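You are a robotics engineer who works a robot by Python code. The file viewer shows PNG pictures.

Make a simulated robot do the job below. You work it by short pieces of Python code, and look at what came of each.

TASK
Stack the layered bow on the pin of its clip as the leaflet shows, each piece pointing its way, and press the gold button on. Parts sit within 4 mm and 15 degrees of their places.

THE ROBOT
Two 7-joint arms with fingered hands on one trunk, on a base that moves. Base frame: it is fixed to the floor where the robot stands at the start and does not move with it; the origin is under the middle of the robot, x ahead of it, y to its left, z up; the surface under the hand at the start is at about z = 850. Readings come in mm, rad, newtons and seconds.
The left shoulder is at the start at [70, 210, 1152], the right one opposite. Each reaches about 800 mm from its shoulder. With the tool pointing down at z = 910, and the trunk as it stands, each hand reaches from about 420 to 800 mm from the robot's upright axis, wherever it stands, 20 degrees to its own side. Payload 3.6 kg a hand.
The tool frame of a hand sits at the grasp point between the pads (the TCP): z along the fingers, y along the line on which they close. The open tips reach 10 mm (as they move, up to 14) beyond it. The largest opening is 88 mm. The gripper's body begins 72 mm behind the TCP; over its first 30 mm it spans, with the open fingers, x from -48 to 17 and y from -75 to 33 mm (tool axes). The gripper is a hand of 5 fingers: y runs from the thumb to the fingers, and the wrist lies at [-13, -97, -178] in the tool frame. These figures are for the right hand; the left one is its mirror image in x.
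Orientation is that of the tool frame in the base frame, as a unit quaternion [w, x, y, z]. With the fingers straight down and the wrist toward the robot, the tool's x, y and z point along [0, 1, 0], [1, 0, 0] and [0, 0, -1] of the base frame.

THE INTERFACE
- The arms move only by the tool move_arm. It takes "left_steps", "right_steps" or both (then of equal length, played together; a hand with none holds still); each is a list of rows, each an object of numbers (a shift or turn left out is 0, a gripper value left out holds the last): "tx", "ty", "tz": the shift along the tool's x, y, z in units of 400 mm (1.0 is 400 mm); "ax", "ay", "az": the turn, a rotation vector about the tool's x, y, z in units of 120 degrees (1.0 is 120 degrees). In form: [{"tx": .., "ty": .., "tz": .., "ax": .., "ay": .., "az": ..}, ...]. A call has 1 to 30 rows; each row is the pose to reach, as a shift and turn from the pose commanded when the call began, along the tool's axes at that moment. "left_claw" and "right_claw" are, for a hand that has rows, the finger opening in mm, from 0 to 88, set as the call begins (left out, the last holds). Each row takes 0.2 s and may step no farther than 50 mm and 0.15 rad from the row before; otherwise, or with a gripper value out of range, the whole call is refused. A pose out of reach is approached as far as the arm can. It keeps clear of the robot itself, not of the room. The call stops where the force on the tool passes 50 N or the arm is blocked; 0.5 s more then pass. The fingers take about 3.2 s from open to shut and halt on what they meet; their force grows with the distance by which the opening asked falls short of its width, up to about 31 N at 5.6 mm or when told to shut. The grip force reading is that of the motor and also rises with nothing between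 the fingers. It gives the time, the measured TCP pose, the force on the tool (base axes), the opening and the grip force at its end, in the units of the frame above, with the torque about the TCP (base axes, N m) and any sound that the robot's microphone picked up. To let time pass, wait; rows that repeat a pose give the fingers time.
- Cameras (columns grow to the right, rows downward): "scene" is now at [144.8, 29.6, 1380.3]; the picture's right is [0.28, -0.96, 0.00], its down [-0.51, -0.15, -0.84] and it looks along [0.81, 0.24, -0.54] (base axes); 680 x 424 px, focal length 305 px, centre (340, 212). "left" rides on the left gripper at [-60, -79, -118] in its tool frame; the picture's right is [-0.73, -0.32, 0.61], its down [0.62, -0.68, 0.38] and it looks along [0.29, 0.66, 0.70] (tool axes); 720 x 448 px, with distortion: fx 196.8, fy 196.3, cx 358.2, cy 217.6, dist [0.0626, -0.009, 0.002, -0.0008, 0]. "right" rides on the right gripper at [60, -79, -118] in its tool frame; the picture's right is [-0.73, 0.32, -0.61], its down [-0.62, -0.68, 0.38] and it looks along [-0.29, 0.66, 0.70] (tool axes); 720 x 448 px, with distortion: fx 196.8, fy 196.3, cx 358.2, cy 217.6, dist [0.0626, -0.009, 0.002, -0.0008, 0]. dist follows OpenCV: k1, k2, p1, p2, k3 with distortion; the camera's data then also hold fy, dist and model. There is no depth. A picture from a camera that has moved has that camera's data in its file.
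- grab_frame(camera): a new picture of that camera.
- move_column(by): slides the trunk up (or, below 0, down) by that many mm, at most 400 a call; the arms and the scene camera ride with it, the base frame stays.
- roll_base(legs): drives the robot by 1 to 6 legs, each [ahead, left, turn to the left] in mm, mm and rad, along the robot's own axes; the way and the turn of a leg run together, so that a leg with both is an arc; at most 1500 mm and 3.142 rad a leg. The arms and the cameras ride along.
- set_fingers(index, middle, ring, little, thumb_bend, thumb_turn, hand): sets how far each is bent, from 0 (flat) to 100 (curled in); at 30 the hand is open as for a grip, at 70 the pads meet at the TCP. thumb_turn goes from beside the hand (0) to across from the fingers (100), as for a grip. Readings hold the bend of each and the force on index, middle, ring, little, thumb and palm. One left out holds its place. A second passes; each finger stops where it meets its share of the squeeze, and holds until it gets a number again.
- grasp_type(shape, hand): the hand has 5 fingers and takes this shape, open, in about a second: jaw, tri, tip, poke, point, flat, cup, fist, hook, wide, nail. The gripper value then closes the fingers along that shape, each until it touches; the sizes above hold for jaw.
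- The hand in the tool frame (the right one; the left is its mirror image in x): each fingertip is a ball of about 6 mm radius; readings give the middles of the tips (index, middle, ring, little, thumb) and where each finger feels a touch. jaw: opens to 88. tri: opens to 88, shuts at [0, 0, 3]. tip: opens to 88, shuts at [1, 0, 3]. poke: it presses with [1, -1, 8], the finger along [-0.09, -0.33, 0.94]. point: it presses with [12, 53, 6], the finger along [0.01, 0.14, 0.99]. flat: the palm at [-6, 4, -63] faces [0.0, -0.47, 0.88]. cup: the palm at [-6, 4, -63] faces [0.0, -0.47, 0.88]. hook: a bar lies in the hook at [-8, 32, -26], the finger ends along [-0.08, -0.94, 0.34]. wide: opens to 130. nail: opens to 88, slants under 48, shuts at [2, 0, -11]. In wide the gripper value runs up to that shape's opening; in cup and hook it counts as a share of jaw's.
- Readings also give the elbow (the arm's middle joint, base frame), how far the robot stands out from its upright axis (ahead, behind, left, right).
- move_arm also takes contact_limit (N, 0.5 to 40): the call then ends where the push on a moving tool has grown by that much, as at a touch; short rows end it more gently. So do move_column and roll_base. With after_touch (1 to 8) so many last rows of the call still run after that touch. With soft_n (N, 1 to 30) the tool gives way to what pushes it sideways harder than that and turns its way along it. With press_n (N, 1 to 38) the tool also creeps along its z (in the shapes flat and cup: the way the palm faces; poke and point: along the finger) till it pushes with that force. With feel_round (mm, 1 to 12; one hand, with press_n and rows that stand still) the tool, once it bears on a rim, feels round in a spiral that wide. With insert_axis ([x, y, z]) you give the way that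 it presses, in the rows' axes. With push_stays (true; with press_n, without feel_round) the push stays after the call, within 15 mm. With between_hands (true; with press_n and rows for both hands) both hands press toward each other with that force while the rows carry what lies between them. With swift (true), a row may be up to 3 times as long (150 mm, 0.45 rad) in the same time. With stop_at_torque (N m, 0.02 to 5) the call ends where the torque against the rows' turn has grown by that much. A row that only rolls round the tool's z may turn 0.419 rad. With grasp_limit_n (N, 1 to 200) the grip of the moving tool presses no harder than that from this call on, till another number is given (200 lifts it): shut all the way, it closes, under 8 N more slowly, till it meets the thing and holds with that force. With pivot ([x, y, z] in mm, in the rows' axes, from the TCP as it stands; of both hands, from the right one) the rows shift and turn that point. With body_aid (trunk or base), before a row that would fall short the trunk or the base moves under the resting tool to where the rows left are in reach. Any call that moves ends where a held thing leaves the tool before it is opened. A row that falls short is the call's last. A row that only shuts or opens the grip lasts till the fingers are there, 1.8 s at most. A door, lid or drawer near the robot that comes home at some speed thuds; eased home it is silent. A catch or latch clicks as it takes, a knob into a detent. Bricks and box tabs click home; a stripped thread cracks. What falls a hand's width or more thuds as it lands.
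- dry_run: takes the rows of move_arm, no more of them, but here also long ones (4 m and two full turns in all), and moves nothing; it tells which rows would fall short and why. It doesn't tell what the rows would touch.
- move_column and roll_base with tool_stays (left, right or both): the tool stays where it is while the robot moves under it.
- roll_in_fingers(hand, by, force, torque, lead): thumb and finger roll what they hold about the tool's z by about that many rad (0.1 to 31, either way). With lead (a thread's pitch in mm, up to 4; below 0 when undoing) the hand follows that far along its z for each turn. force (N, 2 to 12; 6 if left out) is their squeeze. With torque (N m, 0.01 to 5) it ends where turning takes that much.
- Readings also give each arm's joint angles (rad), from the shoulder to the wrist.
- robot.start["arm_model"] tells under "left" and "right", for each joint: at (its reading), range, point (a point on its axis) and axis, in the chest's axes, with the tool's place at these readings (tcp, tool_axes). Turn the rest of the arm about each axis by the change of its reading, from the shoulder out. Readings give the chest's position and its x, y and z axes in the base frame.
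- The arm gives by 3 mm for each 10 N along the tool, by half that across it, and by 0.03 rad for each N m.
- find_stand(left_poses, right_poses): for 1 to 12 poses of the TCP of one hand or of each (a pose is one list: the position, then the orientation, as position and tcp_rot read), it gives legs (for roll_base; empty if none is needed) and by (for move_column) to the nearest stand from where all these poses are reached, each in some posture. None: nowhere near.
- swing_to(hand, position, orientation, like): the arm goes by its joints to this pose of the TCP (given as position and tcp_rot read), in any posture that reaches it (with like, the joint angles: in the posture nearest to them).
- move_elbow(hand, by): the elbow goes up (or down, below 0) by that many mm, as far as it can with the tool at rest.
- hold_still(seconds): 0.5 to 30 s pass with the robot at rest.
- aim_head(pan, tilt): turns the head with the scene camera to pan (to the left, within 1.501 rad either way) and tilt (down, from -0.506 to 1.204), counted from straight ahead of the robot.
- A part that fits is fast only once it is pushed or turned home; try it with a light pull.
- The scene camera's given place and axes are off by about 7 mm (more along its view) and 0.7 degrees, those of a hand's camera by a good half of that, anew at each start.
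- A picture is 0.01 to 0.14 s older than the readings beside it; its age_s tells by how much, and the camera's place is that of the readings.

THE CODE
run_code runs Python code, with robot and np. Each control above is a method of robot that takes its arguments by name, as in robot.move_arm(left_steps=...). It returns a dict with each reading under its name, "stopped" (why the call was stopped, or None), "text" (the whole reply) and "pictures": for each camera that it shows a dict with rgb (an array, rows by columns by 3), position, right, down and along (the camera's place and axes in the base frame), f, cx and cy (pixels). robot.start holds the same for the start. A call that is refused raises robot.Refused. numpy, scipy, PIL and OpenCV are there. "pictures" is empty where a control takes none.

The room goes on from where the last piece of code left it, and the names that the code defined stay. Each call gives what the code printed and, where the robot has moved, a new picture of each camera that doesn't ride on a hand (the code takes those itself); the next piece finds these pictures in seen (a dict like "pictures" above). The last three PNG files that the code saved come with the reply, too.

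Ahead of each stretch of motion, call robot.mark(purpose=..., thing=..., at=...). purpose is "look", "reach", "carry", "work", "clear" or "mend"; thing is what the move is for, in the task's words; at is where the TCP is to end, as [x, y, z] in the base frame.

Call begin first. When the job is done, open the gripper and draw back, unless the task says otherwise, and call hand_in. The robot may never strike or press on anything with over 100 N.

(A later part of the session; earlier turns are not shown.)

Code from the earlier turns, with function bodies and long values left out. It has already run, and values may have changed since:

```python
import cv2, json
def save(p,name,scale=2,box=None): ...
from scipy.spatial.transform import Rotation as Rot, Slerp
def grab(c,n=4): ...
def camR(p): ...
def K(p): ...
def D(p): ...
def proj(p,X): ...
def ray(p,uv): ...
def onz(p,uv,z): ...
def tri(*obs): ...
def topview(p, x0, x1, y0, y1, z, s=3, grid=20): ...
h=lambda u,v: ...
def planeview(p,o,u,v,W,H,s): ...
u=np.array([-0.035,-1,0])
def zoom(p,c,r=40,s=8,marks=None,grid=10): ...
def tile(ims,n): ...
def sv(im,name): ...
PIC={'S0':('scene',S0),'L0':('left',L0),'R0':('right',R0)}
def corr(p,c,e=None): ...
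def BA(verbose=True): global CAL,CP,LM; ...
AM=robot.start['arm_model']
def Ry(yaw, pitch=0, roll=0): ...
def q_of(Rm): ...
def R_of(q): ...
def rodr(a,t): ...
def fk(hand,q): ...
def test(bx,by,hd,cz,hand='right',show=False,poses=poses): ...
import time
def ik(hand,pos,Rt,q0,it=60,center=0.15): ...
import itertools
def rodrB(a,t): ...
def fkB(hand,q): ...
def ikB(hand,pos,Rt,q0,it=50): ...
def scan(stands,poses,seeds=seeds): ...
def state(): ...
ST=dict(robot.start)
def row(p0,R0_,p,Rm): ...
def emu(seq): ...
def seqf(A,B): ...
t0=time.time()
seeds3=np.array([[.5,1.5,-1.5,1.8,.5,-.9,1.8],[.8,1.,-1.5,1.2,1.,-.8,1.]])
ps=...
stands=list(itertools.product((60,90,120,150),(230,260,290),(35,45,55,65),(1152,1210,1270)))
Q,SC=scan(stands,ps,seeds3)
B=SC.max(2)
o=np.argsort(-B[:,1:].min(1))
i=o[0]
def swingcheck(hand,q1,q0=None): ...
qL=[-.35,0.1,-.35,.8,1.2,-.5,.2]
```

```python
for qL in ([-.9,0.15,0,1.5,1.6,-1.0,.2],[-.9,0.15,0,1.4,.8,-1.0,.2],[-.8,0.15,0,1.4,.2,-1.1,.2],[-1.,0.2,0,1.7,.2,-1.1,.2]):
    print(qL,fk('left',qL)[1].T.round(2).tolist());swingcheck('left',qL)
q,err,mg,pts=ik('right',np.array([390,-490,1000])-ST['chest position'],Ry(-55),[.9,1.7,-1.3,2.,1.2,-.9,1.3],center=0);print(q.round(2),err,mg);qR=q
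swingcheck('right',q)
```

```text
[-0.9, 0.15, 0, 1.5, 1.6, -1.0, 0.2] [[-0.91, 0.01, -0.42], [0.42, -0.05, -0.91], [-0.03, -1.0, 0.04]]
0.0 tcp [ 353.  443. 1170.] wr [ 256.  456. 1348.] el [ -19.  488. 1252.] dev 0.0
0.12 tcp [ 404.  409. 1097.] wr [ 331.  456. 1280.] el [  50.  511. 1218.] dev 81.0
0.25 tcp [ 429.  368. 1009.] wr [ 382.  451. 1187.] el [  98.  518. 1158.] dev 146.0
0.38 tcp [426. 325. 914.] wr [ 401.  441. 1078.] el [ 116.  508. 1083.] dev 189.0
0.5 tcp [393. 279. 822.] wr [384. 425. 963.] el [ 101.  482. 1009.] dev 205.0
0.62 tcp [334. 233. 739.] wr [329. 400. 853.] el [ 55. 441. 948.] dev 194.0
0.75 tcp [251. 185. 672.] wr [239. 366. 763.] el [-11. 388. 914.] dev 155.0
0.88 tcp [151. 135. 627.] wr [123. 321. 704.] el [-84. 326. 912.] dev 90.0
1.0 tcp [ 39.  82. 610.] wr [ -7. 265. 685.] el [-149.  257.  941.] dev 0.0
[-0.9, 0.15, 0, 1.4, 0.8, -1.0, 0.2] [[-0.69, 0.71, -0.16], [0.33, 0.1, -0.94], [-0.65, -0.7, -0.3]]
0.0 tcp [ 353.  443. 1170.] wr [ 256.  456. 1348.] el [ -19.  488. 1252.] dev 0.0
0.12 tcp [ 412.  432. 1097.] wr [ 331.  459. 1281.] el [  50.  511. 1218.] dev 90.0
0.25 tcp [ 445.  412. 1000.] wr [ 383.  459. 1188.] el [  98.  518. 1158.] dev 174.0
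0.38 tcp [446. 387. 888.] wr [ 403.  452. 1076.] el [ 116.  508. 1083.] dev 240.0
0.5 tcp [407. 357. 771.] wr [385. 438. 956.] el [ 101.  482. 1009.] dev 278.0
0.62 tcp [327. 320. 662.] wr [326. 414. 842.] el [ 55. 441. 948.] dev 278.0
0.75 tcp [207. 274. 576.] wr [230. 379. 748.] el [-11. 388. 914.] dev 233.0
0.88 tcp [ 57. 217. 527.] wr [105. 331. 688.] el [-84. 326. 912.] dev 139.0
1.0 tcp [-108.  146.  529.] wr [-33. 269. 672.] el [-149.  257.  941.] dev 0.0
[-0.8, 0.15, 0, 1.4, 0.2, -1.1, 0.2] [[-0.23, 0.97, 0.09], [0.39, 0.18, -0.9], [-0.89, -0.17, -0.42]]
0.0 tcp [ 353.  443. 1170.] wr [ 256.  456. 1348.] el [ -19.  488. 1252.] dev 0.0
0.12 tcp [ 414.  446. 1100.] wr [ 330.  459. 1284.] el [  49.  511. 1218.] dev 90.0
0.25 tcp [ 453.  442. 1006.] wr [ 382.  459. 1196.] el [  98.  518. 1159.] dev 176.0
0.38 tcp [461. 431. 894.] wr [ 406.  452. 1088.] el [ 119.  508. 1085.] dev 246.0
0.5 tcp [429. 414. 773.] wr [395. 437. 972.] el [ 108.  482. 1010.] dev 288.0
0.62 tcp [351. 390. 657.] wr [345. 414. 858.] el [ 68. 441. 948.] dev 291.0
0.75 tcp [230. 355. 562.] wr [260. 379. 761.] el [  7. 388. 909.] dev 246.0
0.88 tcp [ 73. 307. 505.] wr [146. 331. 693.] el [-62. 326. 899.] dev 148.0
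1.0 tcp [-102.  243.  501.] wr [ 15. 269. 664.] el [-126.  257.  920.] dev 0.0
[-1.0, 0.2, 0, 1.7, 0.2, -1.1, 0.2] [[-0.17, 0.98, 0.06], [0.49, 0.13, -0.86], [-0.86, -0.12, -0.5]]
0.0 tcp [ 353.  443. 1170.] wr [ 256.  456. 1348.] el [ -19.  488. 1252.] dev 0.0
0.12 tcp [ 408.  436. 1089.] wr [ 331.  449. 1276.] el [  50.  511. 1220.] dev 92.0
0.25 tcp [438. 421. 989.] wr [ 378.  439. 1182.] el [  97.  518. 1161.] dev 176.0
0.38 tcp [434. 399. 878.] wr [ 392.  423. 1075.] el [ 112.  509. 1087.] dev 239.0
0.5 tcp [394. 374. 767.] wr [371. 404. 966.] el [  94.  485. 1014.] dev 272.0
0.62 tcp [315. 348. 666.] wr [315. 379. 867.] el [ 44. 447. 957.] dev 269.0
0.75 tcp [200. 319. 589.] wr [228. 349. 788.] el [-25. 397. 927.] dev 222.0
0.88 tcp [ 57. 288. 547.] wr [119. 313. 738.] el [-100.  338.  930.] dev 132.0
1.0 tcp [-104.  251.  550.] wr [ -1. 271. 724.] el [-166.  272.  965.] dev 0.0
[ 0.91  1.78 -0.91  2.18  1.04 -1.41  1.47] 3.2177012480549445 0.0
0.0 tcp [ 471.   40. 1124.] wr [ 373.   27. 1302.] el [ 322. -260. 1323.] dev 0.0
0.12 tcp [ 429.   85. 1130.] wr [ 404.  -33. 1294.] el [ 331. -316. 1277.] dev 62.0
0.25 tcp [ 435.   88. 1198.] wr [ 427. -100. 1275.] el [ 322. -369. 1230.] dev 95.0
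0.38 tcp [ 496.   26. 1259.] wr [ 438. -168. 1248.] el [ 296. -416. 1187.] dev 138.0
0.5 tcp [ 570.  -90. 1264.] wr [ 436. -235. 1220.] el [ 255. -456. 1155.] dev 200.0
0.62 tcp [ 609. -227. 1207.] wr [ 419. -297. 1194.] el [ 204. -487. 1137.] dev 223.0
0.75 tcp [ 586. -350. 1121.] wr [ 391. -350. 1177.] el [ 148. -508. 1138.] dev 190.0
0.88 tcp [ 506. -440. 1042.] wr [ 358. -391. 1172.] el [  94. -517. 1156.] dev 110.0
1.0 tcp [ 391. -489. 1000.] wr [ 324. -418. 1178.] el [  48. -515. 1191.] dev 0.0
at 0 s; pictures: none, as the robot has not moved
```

```python
def upd(r):
    for k,v in r.items():
        if k not in('pictures','text'): ST[k]=v
    return r
def pose(hand='right'): return np.array(ST[hand+'_position'],float),R_of(ST[hand+'_tcp_rot'])
def path(p0,R0_,wps,step=40,astep=.13,blend=25):
    # wps: [(pos,R)], corners rounded, eased at both ends
    P=[p0]+[np.array(w[0],float) for w in wps];Rs=[R0_]+[w[1] for w in wps]
    L=[max(np.linalg.norm(P[i+1]-P[i]),Rot.from_matrix(Rs[i].T@Rs[i+1]).magnitude()*step/astep,1e-3) for i in range(len(wps))]
    s=np.r_[0,np.cumsum(L)];sl=Slerp(s,Rot.from_matrix(Rs))
    n=1
    while True:
        w=np.minimum(1,np.minimum(np.arange(1,n+1)/2.5,np.arange(n,0,-1)/3.5))
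        if w.sum()*step>=s[-1]: break
        n+=1
    u=np.minimum(np.cumsum(w)/w.sum()*s[-1],s[-1]);out=[];P=np.array(P)
    for a in u:
        b=min(blend,a,s[-1]-a);aa=np.linspace(a-b,a+b,11)
        out.append((np.array([np.interp(aa,s,P[:,k]).mean() for k in range(3)]),sl(a).as_matrix()))
    return out
def rows_for(wps,hand='right',**k):
    p0,R0_=pose(hand);return [row(p0,R0_,p,Rm) for p,Rm in path(p0,R0_,wps,**k)]
def yaw_of(Rm): return np.degrees(np.arctan2(Rm[1,1],Rm[0,1]))
def rep(r,hand='right'):
    p,Rm=pose(hand)
    print('t',r.get('clock'),'stop',r['stopped'],'| p',p,'yaw %.1f'%yaw_of(Rm),'z',Rm[:,2].round(3),'F',r.get(hand+'_wrist_force'),'w',r.get(hand+'_gripper_width'),'gf',r.get(hand+'_grip_force'),'ff',r.get(hand+'_finger forces'),'\n  q',r.get(hand+'_joint angles'),'el',r.get(hand+'_elbow'),'chest',r.get('chest position'))
    ex={k:v for k,v in r.items() if k not in robot.start and k!='taken'}
    if ex: print('  ',ex)
def go(wps,hand='right',step=40,astep=.13,blend=25,hold=0,**k):
    rows=rows_for(wps,hand,step=step,astep=astep,blend=blend);rows+=[rows[-1]]*hold
    r=upd(robot.move_arm(**{hand+'_steps':rows},**k));rep(r,hand);return r
def dry(wps,hand='right',**k):
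    rows=rows_for(wps,hand,**k);print(len(rows),robot.dry_run(**{hand+'_steps':rows})['text'].split('\n')[0])
for tgt,Rm in (([60,280,520],Ry(0)),([50,270,450],Ry(0,-30)),([50,270,450],Ry(-60,-30))):
    print(Rm[:,2].round(2));dry([([230,390,900],Ry(0)),(tgt,Rm)],'left',step=46)
for pos,yaw,pit in (([390,-490,960],-55,0),([400,-500,960],-50,0),([390,-510,940],-55,0)):
    q,err,mg,pts=ik('right',np.array(pos)-ST['chest position'],Ry(yaw),[.9,1.9,-1.3,2.,1.2,-.9,1.3],center=0.15);print(q.round(2),err,mg);qR=q
    swingcheck('right',q)
```

```text
[ 0.  0. -1.]
18 left hand would fall short: row 5, 6, 7, 8, 9, 10, 11, 12, 13, 14, 15, 16, 17, 18 (row 5: joint 4 at its end (1 is at the shoulder); short by 10.0 mm and 0.0 rad; another posture of the arm reaches the last pose; with body_aid the robot looks for a place from which the rows are in reach)
[ 0.5   0.   -0.87]
20 left hand would fall short: row 5, 6, 7, 8, 9, 10, 11, 12, 13, 14, 15, 16, 17, 18, 19, 20 (row 5: joint 4 at its end (1 is at the shoulder); short by 5.0 mm and 0.0 rad; the last pose is in reach with the trunk moved by -100.0 mm; with body_aid the robot looks for a place from which the rows are in reach)
[ 0.25 -0.43 -0.87]
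20 left hand would fall short: row 5, 6, 7, 8, 9, 10, 11, 12, 19, 20 (row 5: joint 4 at its end (1 is at the shoulder); short by 5.0 mm and 0.0 rad; the last pose is in reach with the trunk moved by -100.0 mm; with body_aid the robot looks for a place from which the rows are in reach)
[ 0.28  1.94 -0.57  2.18  1.01 -1.14  1.68] 1.8198773652309366e-13 0.27807312042455257
0.0 tcp [ 471.   40. 1124.] wr [ 373.   27. 1302.] el [ 322. -260. 1323.] dev 0.0
0.12 tcp [ 429.   80. 1118.] wr [ 412.  -40. 1281.] el [ 338. -322. 1257.] dev 58.0
0.25 tcp [ 441.   72. 1168.] wr [ 441. -116. 1244.] el [ 325. -379. 1191.] dev 62.0
0.38 tcp [ 506.   -0. 1201.] wr [ 450. -195. 1198.] el [ 286. -430. 1138.] dev 93.0
0.5 tcp [ 572. -120. 1176.] wr [ 437. -271. 1155.] el [ 229. -471. 1109.] dev 154.0
0.62 tcp [ 592. -252. 1107.] wr [ 408. -336. 1125.] el [ 166. -500. 1108.] dev 175.0
0.75 tcp [ 556. -365. 1032.] wr [ 372. -385. 1115.] el [ 111. -515. 1137.] dev 147.0
0.88 tcp [ 481. -446.  979.] wr [ 341. -413. 1122.] el [  75. -516. 1187.] dev 83.0
1.0 tcp [ 390. -490.  960.] wr [ 324. -418. 1138.] el [  67. -502. 1250.] dev 0.0
[ 0.47  1.86 -0.7   2.13  1.   -1.13  1.51] 2.49399488080602e-13 0.2816296881596252
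0.0 tcp [ 471.   40. 1124.] wr [ 373.   27. 1302.] el [ 322. -260. 1323.] dev 0.0
0.12 tcp [ 430.   80. 1119.] wr [ 411.  -37. 1284.] el [ 336. -319. 1263.] dev 57.0
0.25 tcp [ 441.   77. 1171.] wr [ 440. -109. 1251.] el [ 326. -374. 1202.] dev 66.0
0.38 tcp [ 505.   11. 1210.] wr [ 452. -185. 1210.] el [ 293. -423. 1152.] dev 97.0
0.5 tcp [ 576. -106. 1194.] wr [ 445. -259. 1169.] el [ 242. -464. 1119.] dev 161.0
0.62 tcp [ 605. -240. 1128.] wr [ 421. -325. 1137.] el [ 183. -494. 1111.] dev 187.0
0.75 tcp [ 575. -360. 1047.] wr [ 387. -379. 1121.] el [ 126. -512. 1129.] dev 160.0
0.88 tcp [ 499. -449.  986.] wr [ 353. -416. 1123.] el [  82. -517. 1168.] dev 91.0
1.0 tcp [ 400. -500.  960.] wr [ 328. -434. 1138.] el [  59. -509. 1223.] dev 0.0
[ 0.49  1.85 -0.78  2.12  0.94 -1.15  1.61] 2.604892696897332e-13 0.26658273263753607
0.0 tcp [ 471.   40. 1124.] wr [ 373.   27. 1302.] el [ 322. -260. 1323.] dev 0.0
0.12 tcp [ 433.   79. 1116.] wr [ 412.  -37. 1282.] el [ 336. -319. 1263.] dev 55.0
0.25 tcp [ 444.   77. 1163.] wr [ 441. -108. 1247.] el [ 326. -373. 1203.] dev 60.0
0.38 tcp [ 508.   13. 1198.] wr [ 453. -182. 1204.] el [ 294. -422. 1152.] dev 87.0
0.5 tcp [ 578. -101. 1178.] wr [ 446. -255. 1160.] el [ 244. -462. 1119.] dev 155.0
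0.62 tcp [ 605. -235. 1109.] wr [ 422. -321. 1126.] el [ 186. -493. 1110.] dev 185.0
0.75 tcp [ 573. -358. 1027.] wr [ 388. -376. 1106.] el [ 129. -511. 1126.] dev 162.0
0.88 tcp [ 494. -452.  964.] wr [ 352. -416. 1105.] el [  84. -517. 1164.] dev 94.0
1.0 tcp [ 390. -510.  940.] wr [ 324. -438. 1118.] el [  59. -511. 1217.] dev 0.0
at 0 s; pictures: scene
```

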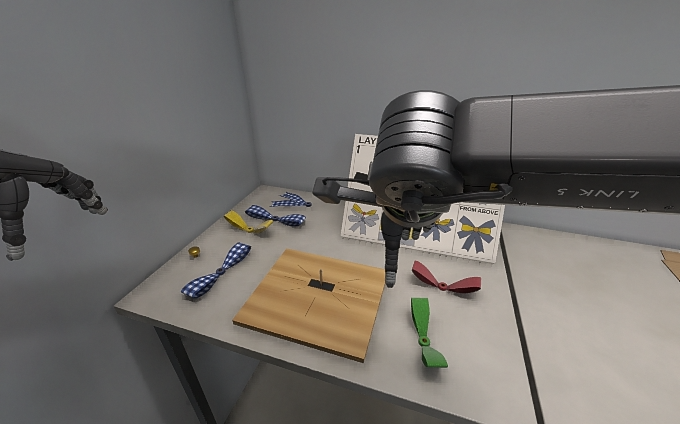

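```python
for tgt,Rm in (([80,290,470],Ry(0)),([80,290,480],Ry(-30,-10)),([90,280,480],Ry(-50,0))):
    wl=[([335,440,930],Ry(0)),([280,390,740],Slerp([0,1],Rot.from_matrix([Ry(0),Rm]))(.4).as_matrix()),(tgt,Rm)]
    dry(wl,'left',step=46)
```

```text
20 every row is in reach
20 every row is in reach
20 every row is in reach
at 0 s; pictures: scene
```

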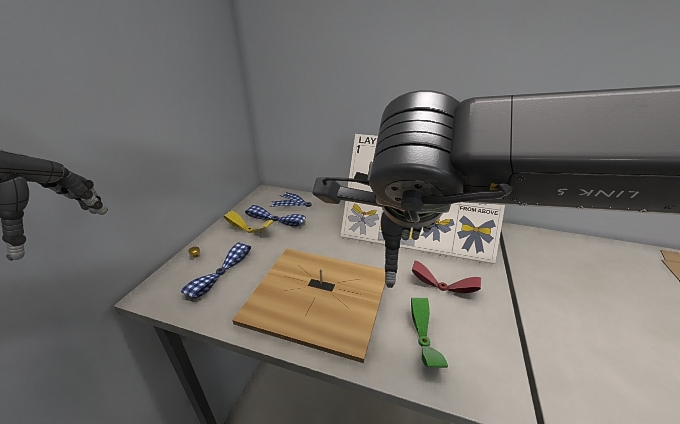

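```python
Rm=Ry(-30,-10);tgt=[80,290,480]
robot.mark(purpose='clear',thing='idle left hand, away from the wall',at=tgt)
r=go([([335,440,930],Ry(0)),([280,390,740],Slerp([0,1],Rot.from_matrix([Ry(0),Rm]))(.4).as_matrix()),(tgt,Rm)],'left',step=46)
print(ST['stands out'])
if r['stopped'] is None:
    robot.mark(purpose='reach',thing='tails of the bow',at=[390,-510,960])
    r=upd(robot.swing_to(hand='right',position=[390,-510,960],orientation=q_of(Ry(-55)),like=[0.49,1.88,-0.76,2.12,0.97,-1.15,1.61]));rep(r)
    print(ST['stands out'])
    S1=grab('scene');S1c=corr(S1,CAL['scene'])
    TL=LM['lTL'];v=LM['lBL']-TL;v/=np.linalg.norm(v)
    sv(planeview(S1c,TL-25*u-25*v,u,v,500,345,3),'a.png')
```

```text
t 5.2 stop None | p [ 81.  287.2 480.1] yaw -30.0 z [ 0.153 -0.086 -0.984] F [0.3, -0.5, -1.3] w 87.7 gf 0.0 ff [0.0, 0.1, 0.0, 0.0, 0.1, 0.0] 
  q [0.105, 0.747, -2.136, 1.08, -1.463, -1.105, 2.69] el [79.1, 400.0, 907.8] chest [1.6, 2.3, 1150.6]
   {"left joints allow a turn about the tool's z of": [1.92, -3.665]}
[537.0, 267.0, 475.0, 313.0]
t 8.4 stop None | p [ 390.4 -510.9  958.3] yaw -55.0 z [ 0.003  0.003 -1.   ] F [0.0, 0.5, -0.9] w 87.9 gf 0.0 ff [0.0, 0.1, 0.1, 0.0, 0.0, 0.0] 
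  q [0.49, 1.878, -0.731, 2.128, 1.004, -1.157, 1.576] el [54.5, -507.7, 1226.2] chest [0.6, -0.3, 1151.5]
[433.0, 267.0, 474.0, 579.0]
at 8 s; pictures: scene, a.png
```

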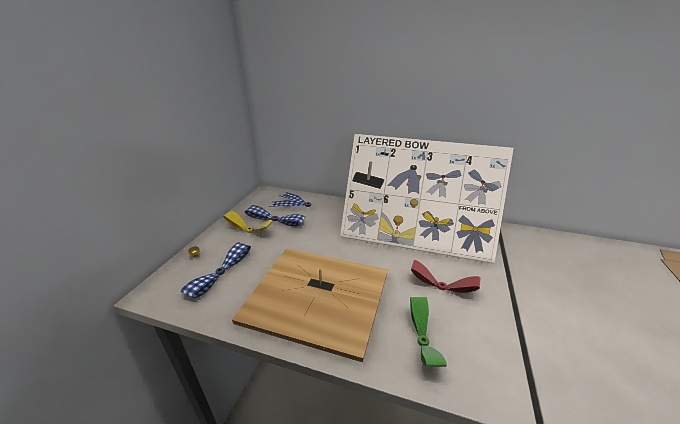

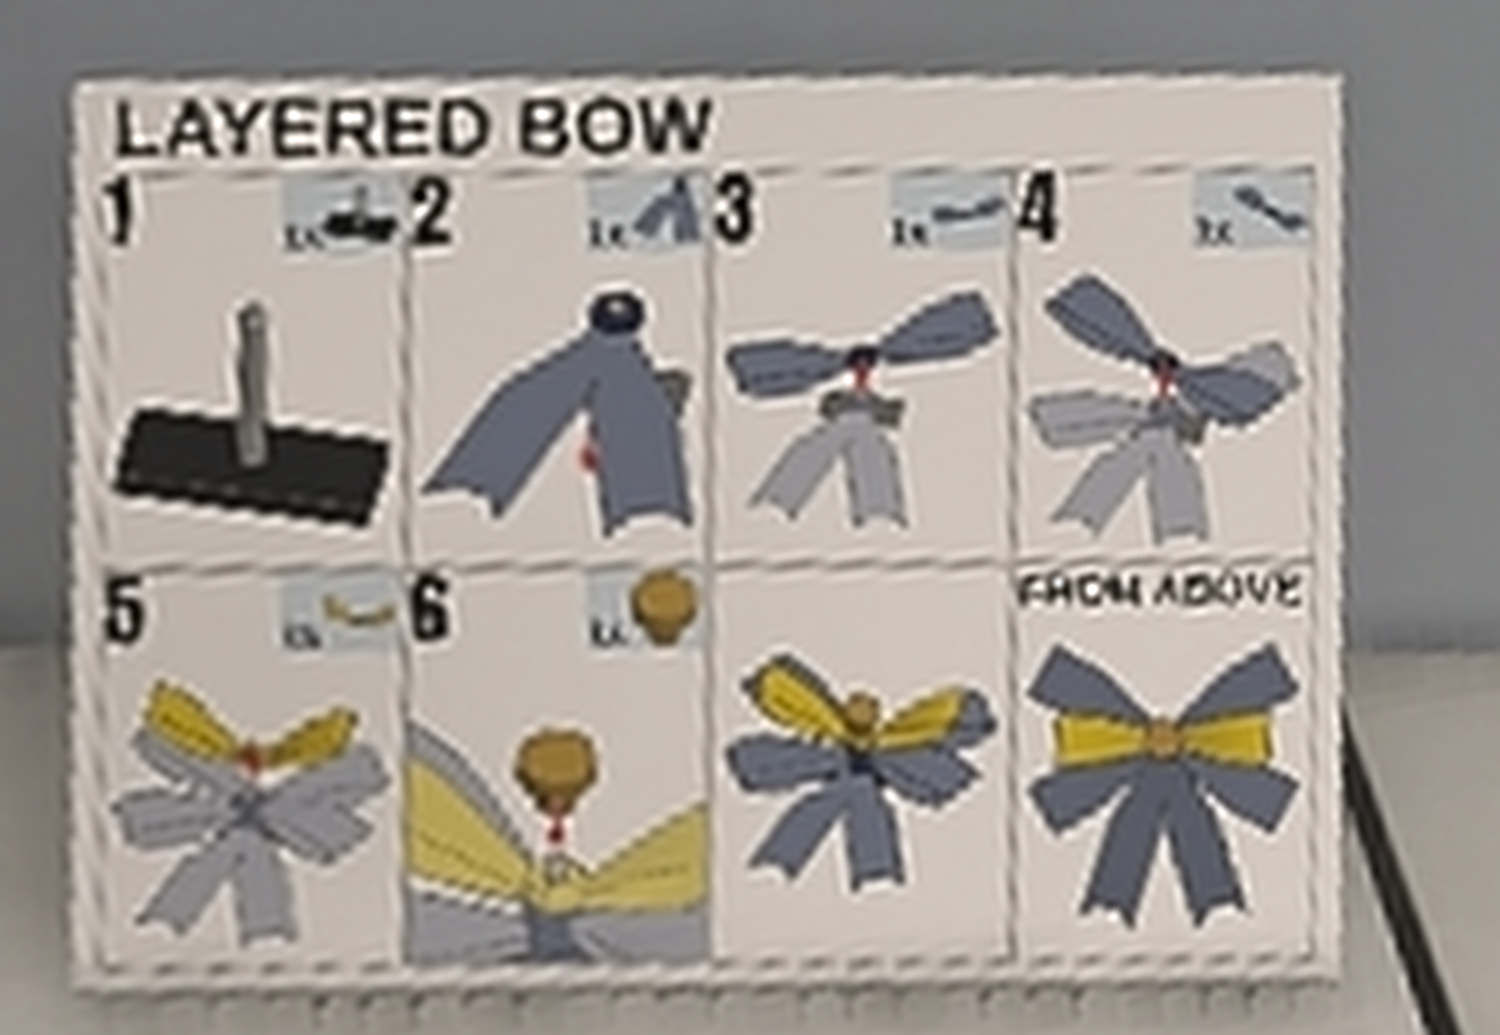

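```python
def seqf(A,B,m=0):
    return [('t',A,[1000+m,378,838],-3),('p1',B,[640-m,210,925],88),('p1d',B,[640,210,850],88),('b1',B,[626,473,838],81),('p2',B,[640-m,210,925],28),('b2',B,[888+m,449,838],-2),('p3',B,[640-m,210,935],-32),('y',B,[811,495,838],-2),('p4',B,[640-m,210,935],-2),('bt',B,[645,565,860],40),('p5',B,[640-m,210,945],20)]
for bx,by,hd,cz in [(60,280,65,1270),(60,270,65,1230),(50,270,70,1250),(70,280,60,1250),(60,280,60,1210),(50,270,65,1152),(50,280,55,1152),(80,280,55,1230),(40,270,75,1250)]:
    s=seqf((bx+130,by,hd,cz),(bx,by,hd,cz),10)
    print((bx,by,hd,cz),emu(s)[:170])
```

```text
(60, 280, 65, 1270) right hand would fall short: row 6, 7, 8, 9, 10, 11 (row 6: joint 5, 7 at its end (1 is at the shoulder); short by 240.0 mm and 0.349 rad; another posture of the arm reac
(60, 270, 65, 1230) every row is in reach
(50, 270, 70, 1250) every row is in reach
(70, 280, 60, 1250) every row is in reach
(60, 280, 60, 1210) every row is in reach
(50, 270, 65, 1152) every row is in reach
(50, 280, 55, 1152) right hand would fall short: row 8 (row 8: joint 1, 2 at its end (1 is at the shoulder); short by 32.0 mm and 0.052 rad; another posture of the arm reaches the last pose;
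(80, 280, 55, 1230) right hand would fall short: row 8, 9, 10 (row 8: joint 6 at its end (1 is at the shoulder); short by 247.0 mm and 0.367 rad; another posture of the arm reaches the last 
(40, 270, 75, 1250) right hand would fall short: row 6 (row 6: the arm is stretched; short by 8.0 mm and 0.017 rad; another posture of the arm reaches the last pose; with body_aid the robot
at 8 s; pictures: scene
```

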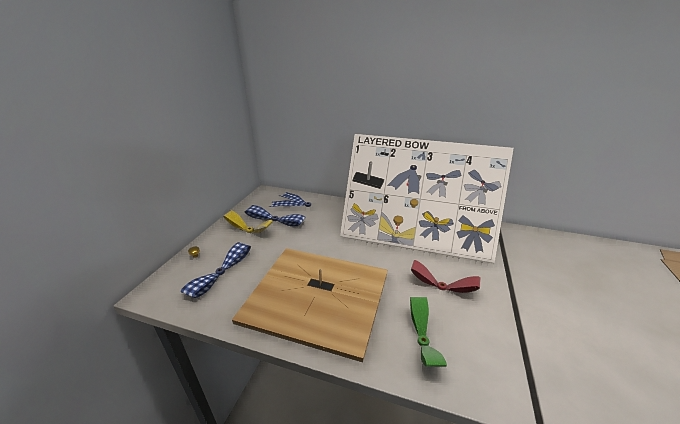

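```python
for cz in (1152,1205):
  for bx,by,hd in [(40,265,65),(60,265,65),(45,255,68),(45,275,62),(35,270,70),(55,260,70),(50,265,66)]:
    s=seqf((bx+135,by,hd,cz),(bx,by,hd,cz),10)
    print((bx,by,hd,cz),emu(s)[:140])
```

```text
(40, 265, 65, 1152) every row is in reach
(60, 265, 65, 1152) every row is in reach
(45, 255, 68, 1152) every row is in reach
(45, 275, 62, 1152) every row is in reach
(35, 270, 70, 1152) right hand would fall short: row 11 (row 11: joint 2 at its end (1 is at the shoulder); short by 4.0 mm and 0.0 rad; another posture of the 
(55, 260, 70, 1152) every row is in reach
(50, 265, 66, 1152) every row is in reach
(40, 265, 65, 1205) right hand would fall short: row 6 (row 6: the arm is stretched; short by 4.0 mm and 0.0 rad; another posture of the arm reaches the last po
(60, 265, 65, 1205) every row is in reach
(45, 255, 68, 1205) every row is in reach
(45, 275, 62, 1205) every row is in reach
(35, 270, 70, 1205) every row is in reach
(55, 260, 70, 1205) every row is in reach
(50, 265, 66, 1205) every row is in reach
at 8 s; pictures: scene
```

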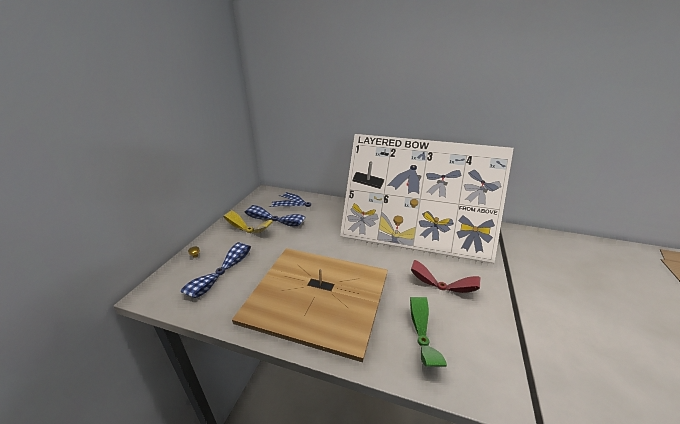

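```python
robot.mark(purpose='reach',thing='tails of the bow',at=[1000,379,845])
RJ=grab('right');STJ=dict(ST)
r=upd(robot.grasp_type(shape='nail',hand='right'));rep(r);print(r['right_fingertips'],r['right_bend'],r['stands out'])
RN=grab('right');STN=dict(ST)
def tipmarks(p,st):
    P0=np.array(st['right_position']);Rm=R_of(st['right_tcp_rot']);out=[]
    for t in st['right_fingertips']:
        c=P0+Rm@np.array(t);d=c-p['position'];d/=np.linalg.norm(d);a=np.cross(d,[0,0,1]);a/=np.linalg.norm(a);b=np.cross(d,a)
        th=np.linspace(0,2*np.pi,30)[:,None];out.append((proj(p,c+6*(np.cos(th)*a+np.sin(th)*b)),(0,255,0)))
    return out
sv(np.hstack([zoom(RJ,(370,260),100,4,tipmarks(corr(RJ,CAL['right']),STJ),20),zoom(RN,(370,260),100,4,tipmarks(corr(RN,CAL['right']),STN),20)]),'a.png')
def leg_to(x,y,hd):
    x0,y0,h0=ST['robot x, y, heading'];th=np.radians(hd)-h0
    d=np.array([[np.cos(h0),np.sin(h0)],[-np.sin(h0),np.cos(h0)]])@[x-x0,y-y0]
    V=np.eye(2) if abs(th)<1e-6 else np.array([[np.sin(th),-(1-np.cos(th))],[1-np.cos(th),np.sin(th)]])/th
    a=np.linalg.solve(V,d);return [float(a[0]),float(a[1]),float(th)]
lg=leg_to(178,265,65);print(lg)
for t in np.linspace(.4,1,7):
    th=lg[2]*t;b=np.array([[np.sin(th),-(1-np.cos(th))],[1-np.cos(th),np.sin(th)]])/th@(np.array(lg[:2])*t);Rz=np.array([[np.cos(th),-np.sin(th)],[np.sin(th),np.cos(th)]])
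    print(b.round(),'finger',(b+Rz@[390+32,-511-45]).round(),'L elbow',(b+Rz@[79,400]).round())
```

```text
t 9.3 stop None | p [ 390.9 -510.2  959.6] yaw -55.0 z [ 0.003  0.003 -1.   ] F [-0.1, -0.2, 0.2] w 86.0 gf 0.2 ff [0.0, 0.0, 0.0, 0.1, 0.1, 0.0] 
  q [0.49, 1.88, -0.73, 2.129, 1.005, -1.159, 1.576] el [55.0, -506.8, 1230.0] chest [0.5, -0.4, 1151.5]
[[-0.2, 47.5, 1.8], [-8.3, -3.1, -35.6], [-21.0, -5.9, -44.3], [-31.0, -8.7, -46.8], [0.1, -49.9, 1.5]] [31.0, 90.0, 93.0, 92.0, 33.0, 97.0] [427.0, 267.0, 474.0, 577.0]
[308.278341965261, 134.24509443748022, 1.1374640137963141]
[107.  79.] finger [ 730. -235.] L elbow [  2. 473.]
[127. 106.] finger [ 782. -135.] L elbow [-21. 486.]
[145. 135.] finger [823. -30.] L elbow [-46. 495.]
[158. 166.] finger [851.  79.] L elbow [-72. 502.]
[168. 198.] finger [866. 190.] L elbow [-99. 506.]
[175. 231.] finger [869. 302.] L elbow [-126.  506.]
[178. 264.] finger [859. 414.] L elbow [-152.  504.]
at 9 s; pictures: scene, a.png
```

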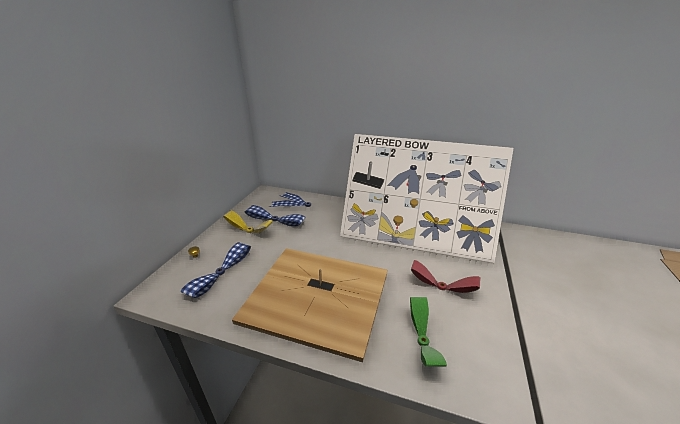

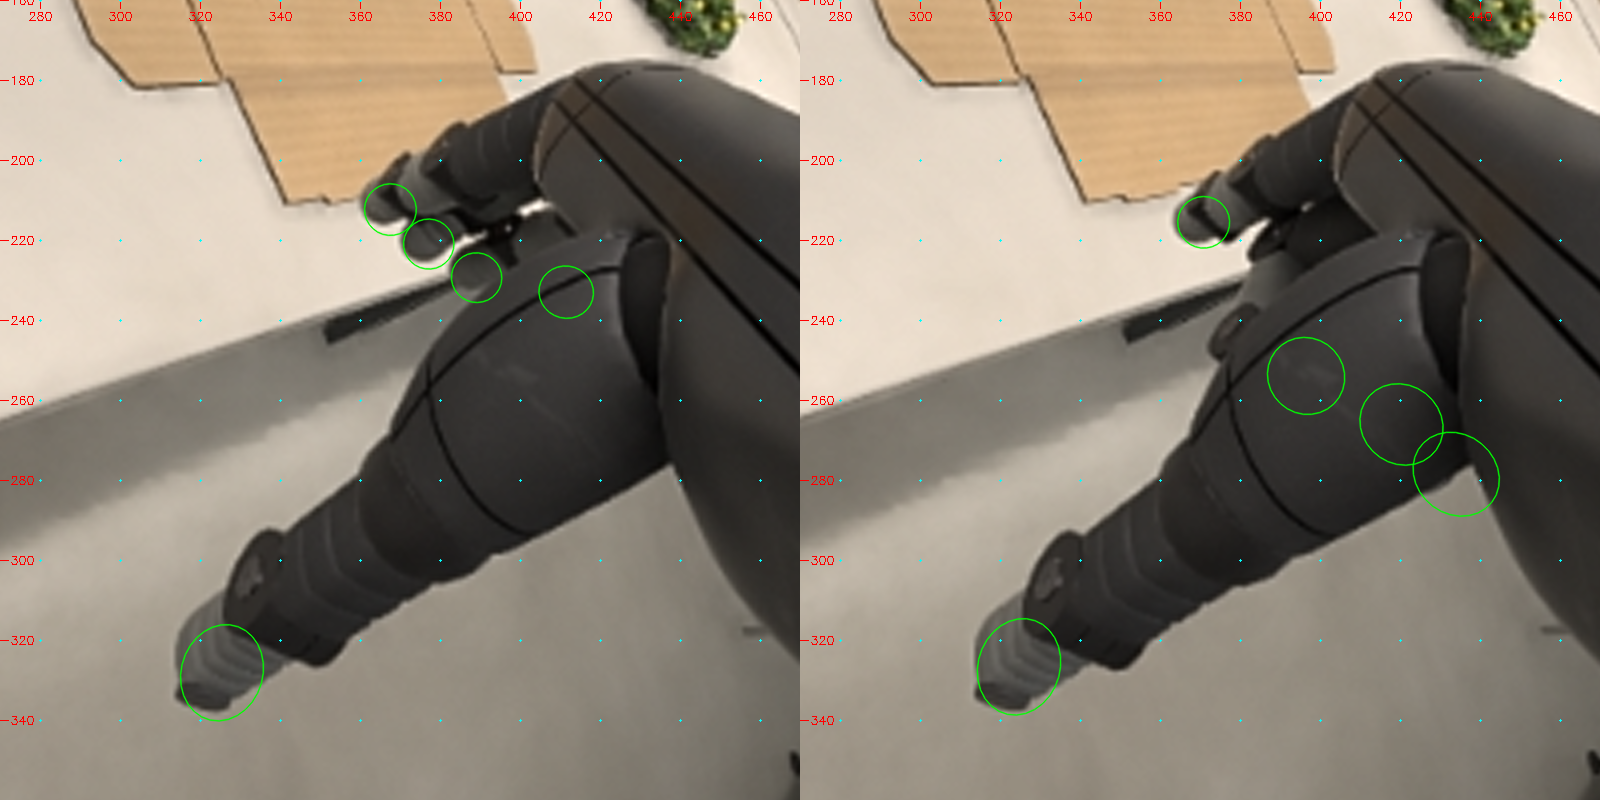

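```python
r=upd(robot.roll_base(legs=[lg]));rep(r);print(r['robot x, y, heading'])
if r['stopped'] is None:
    r=upd(robot.aim_head(pan=-1.05,tilt=0.72));rep(r)
S2=grab('scene');R2=grab('right');save(R2,'a.png');save(S2,'b.png')
```

```text
t 12.6 stop None | p [801.4 410.6 959. ] yaw 10.7 z [-0.001  0.006 -1.   ] F [0.0, 0.3, 0.7] w 86.0 gf 0.1 ff [0.0, 0.0, 0.0, 0.0, 0.1, 0.0] 
  q [0.49, 1.88, -0.73, 2.129, 1.005, -1.159, 1.576] el [663.2, 107.8, 1226.8] chest [178.3, 266.2, 1151.1]
[180.3, 262.5, 1.146]
t 14.5 stop None | p [801.4 410.8 959. ] yaw 10.7 z [-0.001  0.006 -1.   ] F [-0.3, 0.2, -0.2] w 86.0 gf 0.1 ff [0.1, 0.1, 0.0, 0.0, 0.1, 0.1] 
  q [0.49, 1.88, -0.73, 2.129, 1.005, -1.159, 1.576] el [663.2, 107.8, 1226.8] chest [178.3, 266.7, 1151.1]
at 15 s; pictures: scene, a.png, b.png
```

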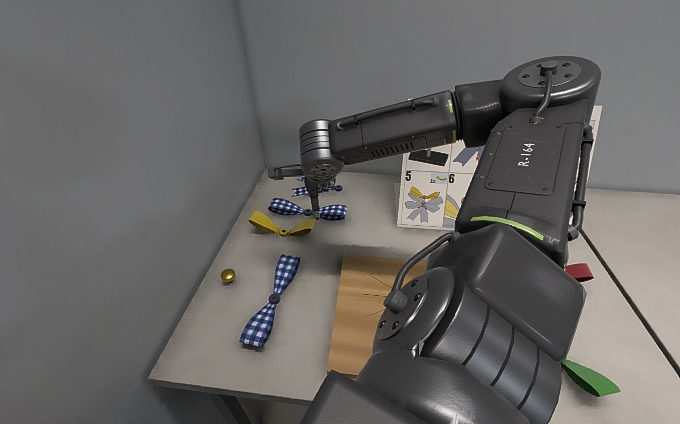

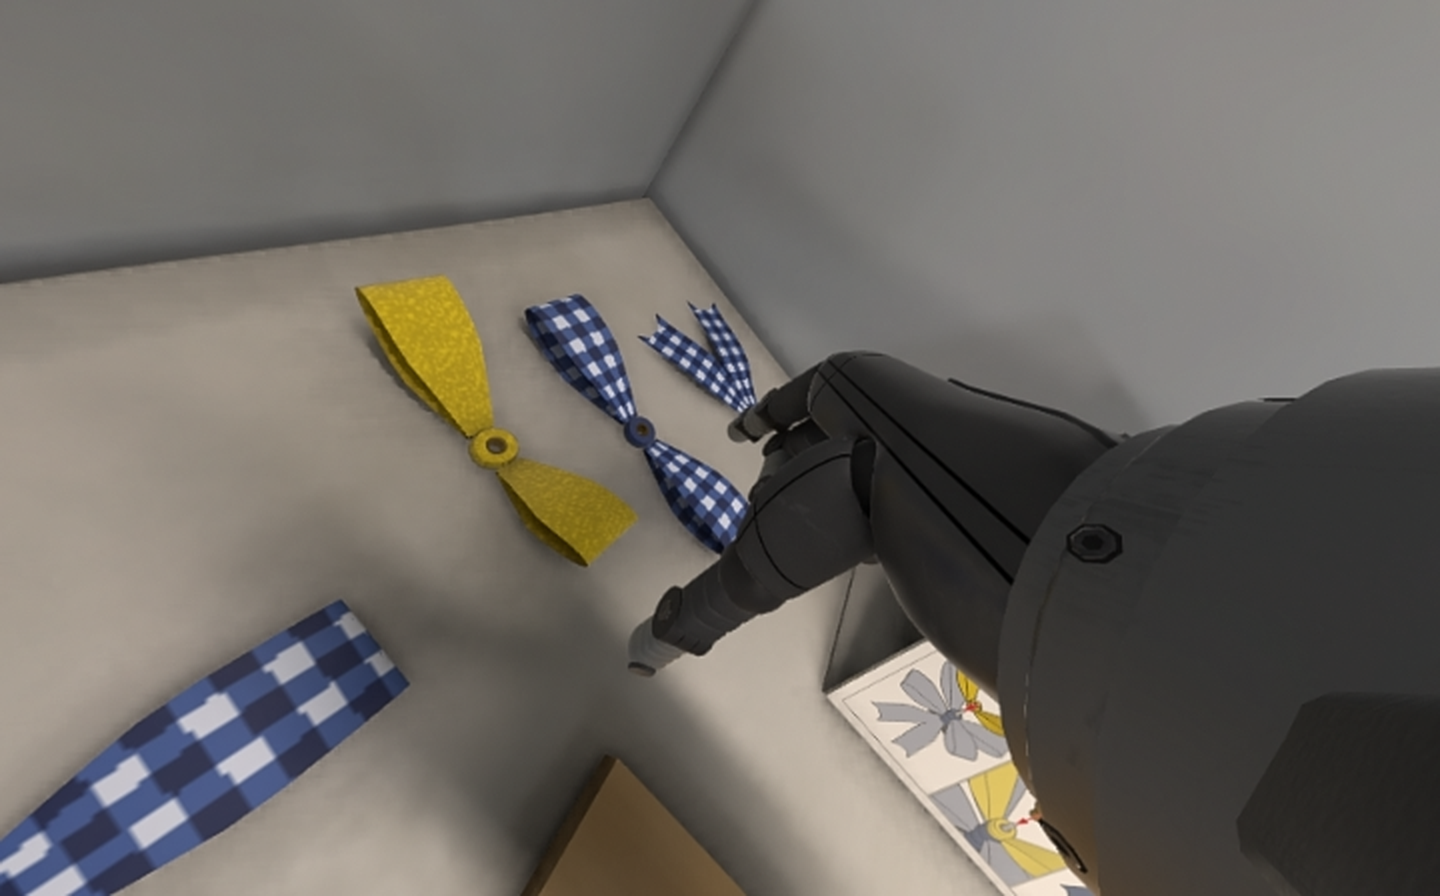

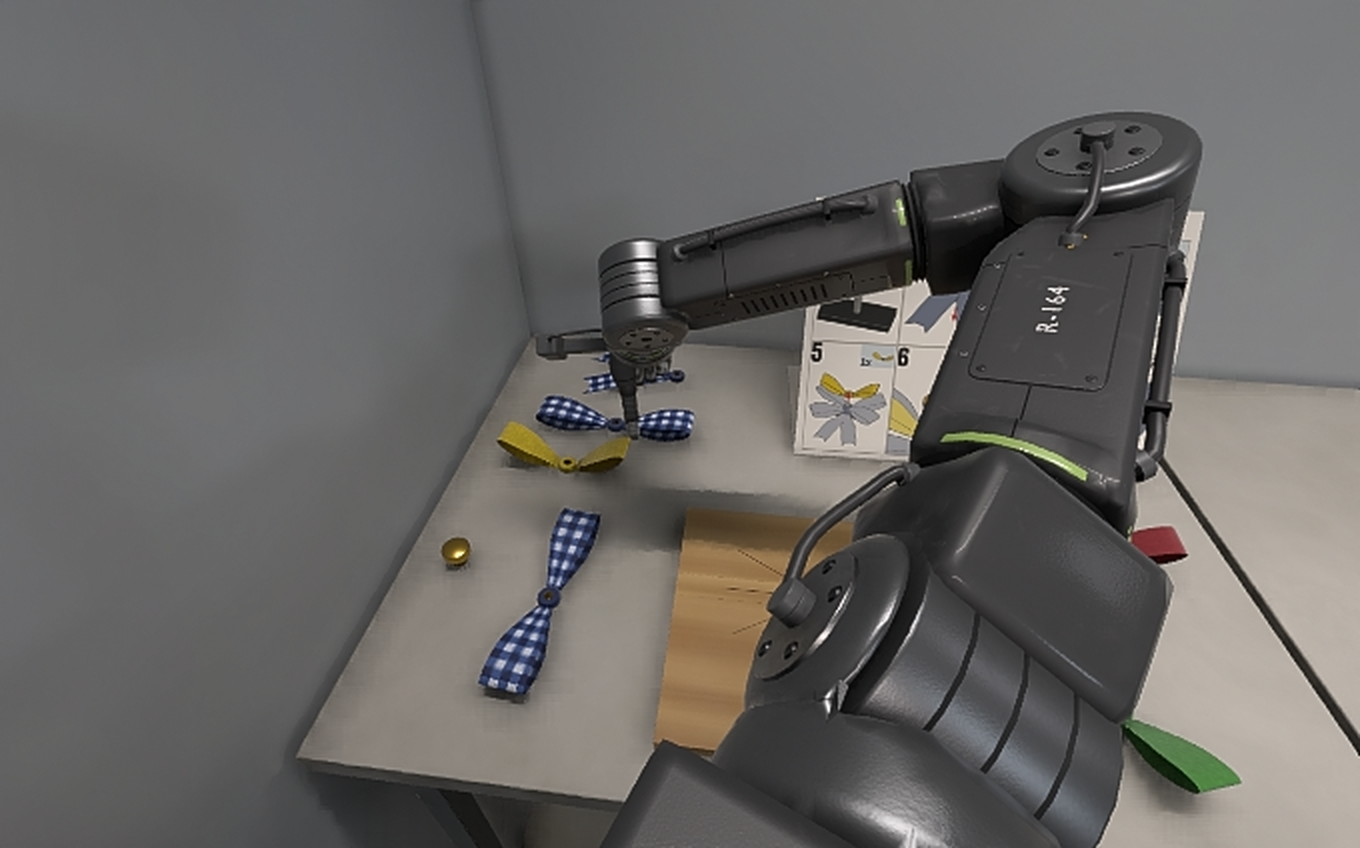

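```python
def addpic(k,cam,p): PIC[k]=(cam,p)
def showlm(k,names,r=10,s=15):
    cam,p=PIC[k];q=corr(p,CAL[cam]);ims=[]
    for n in names:
        uv=proj(q,LM[n])[0];print(k,n,uv.round(1))
        im=zoom(p,uv,r,s,[(uv,(255,0,255))],grid=5);cv2.putText(im,k+' '+n,(100,2*r*s-10),0,.6,(255,0,255),2);ims.append(im)
    return ims
addpic('S2','scene',S2);addpic('R2','right',R2)
sv(tile(showlm('R2',['yellow','blue2','bBL','lBL'],15,12)+showlm('S2',['yellow','blue2','tails','blue1','bBL','bFL','lBL'],10,18),4),'a.png')
```

```text
R2 yellow [247.9 218.9]
R2 blue2 [319.8 212.5]
R2 bBL [306.1 373. ]
R2 lBL [409.5 342.3]
S2 yellow [282.3 229.4]
S2 blue2 [306.5 209.7]
S2 tails [337.3 185.8]
S2 blue1 [272.7 295.8]
S2 bBL [342.1 252.1]
S2 bFL [325.3 369.2]
S2 lBL [395.4 225.1]
at 15 s; pictures: a.png
```

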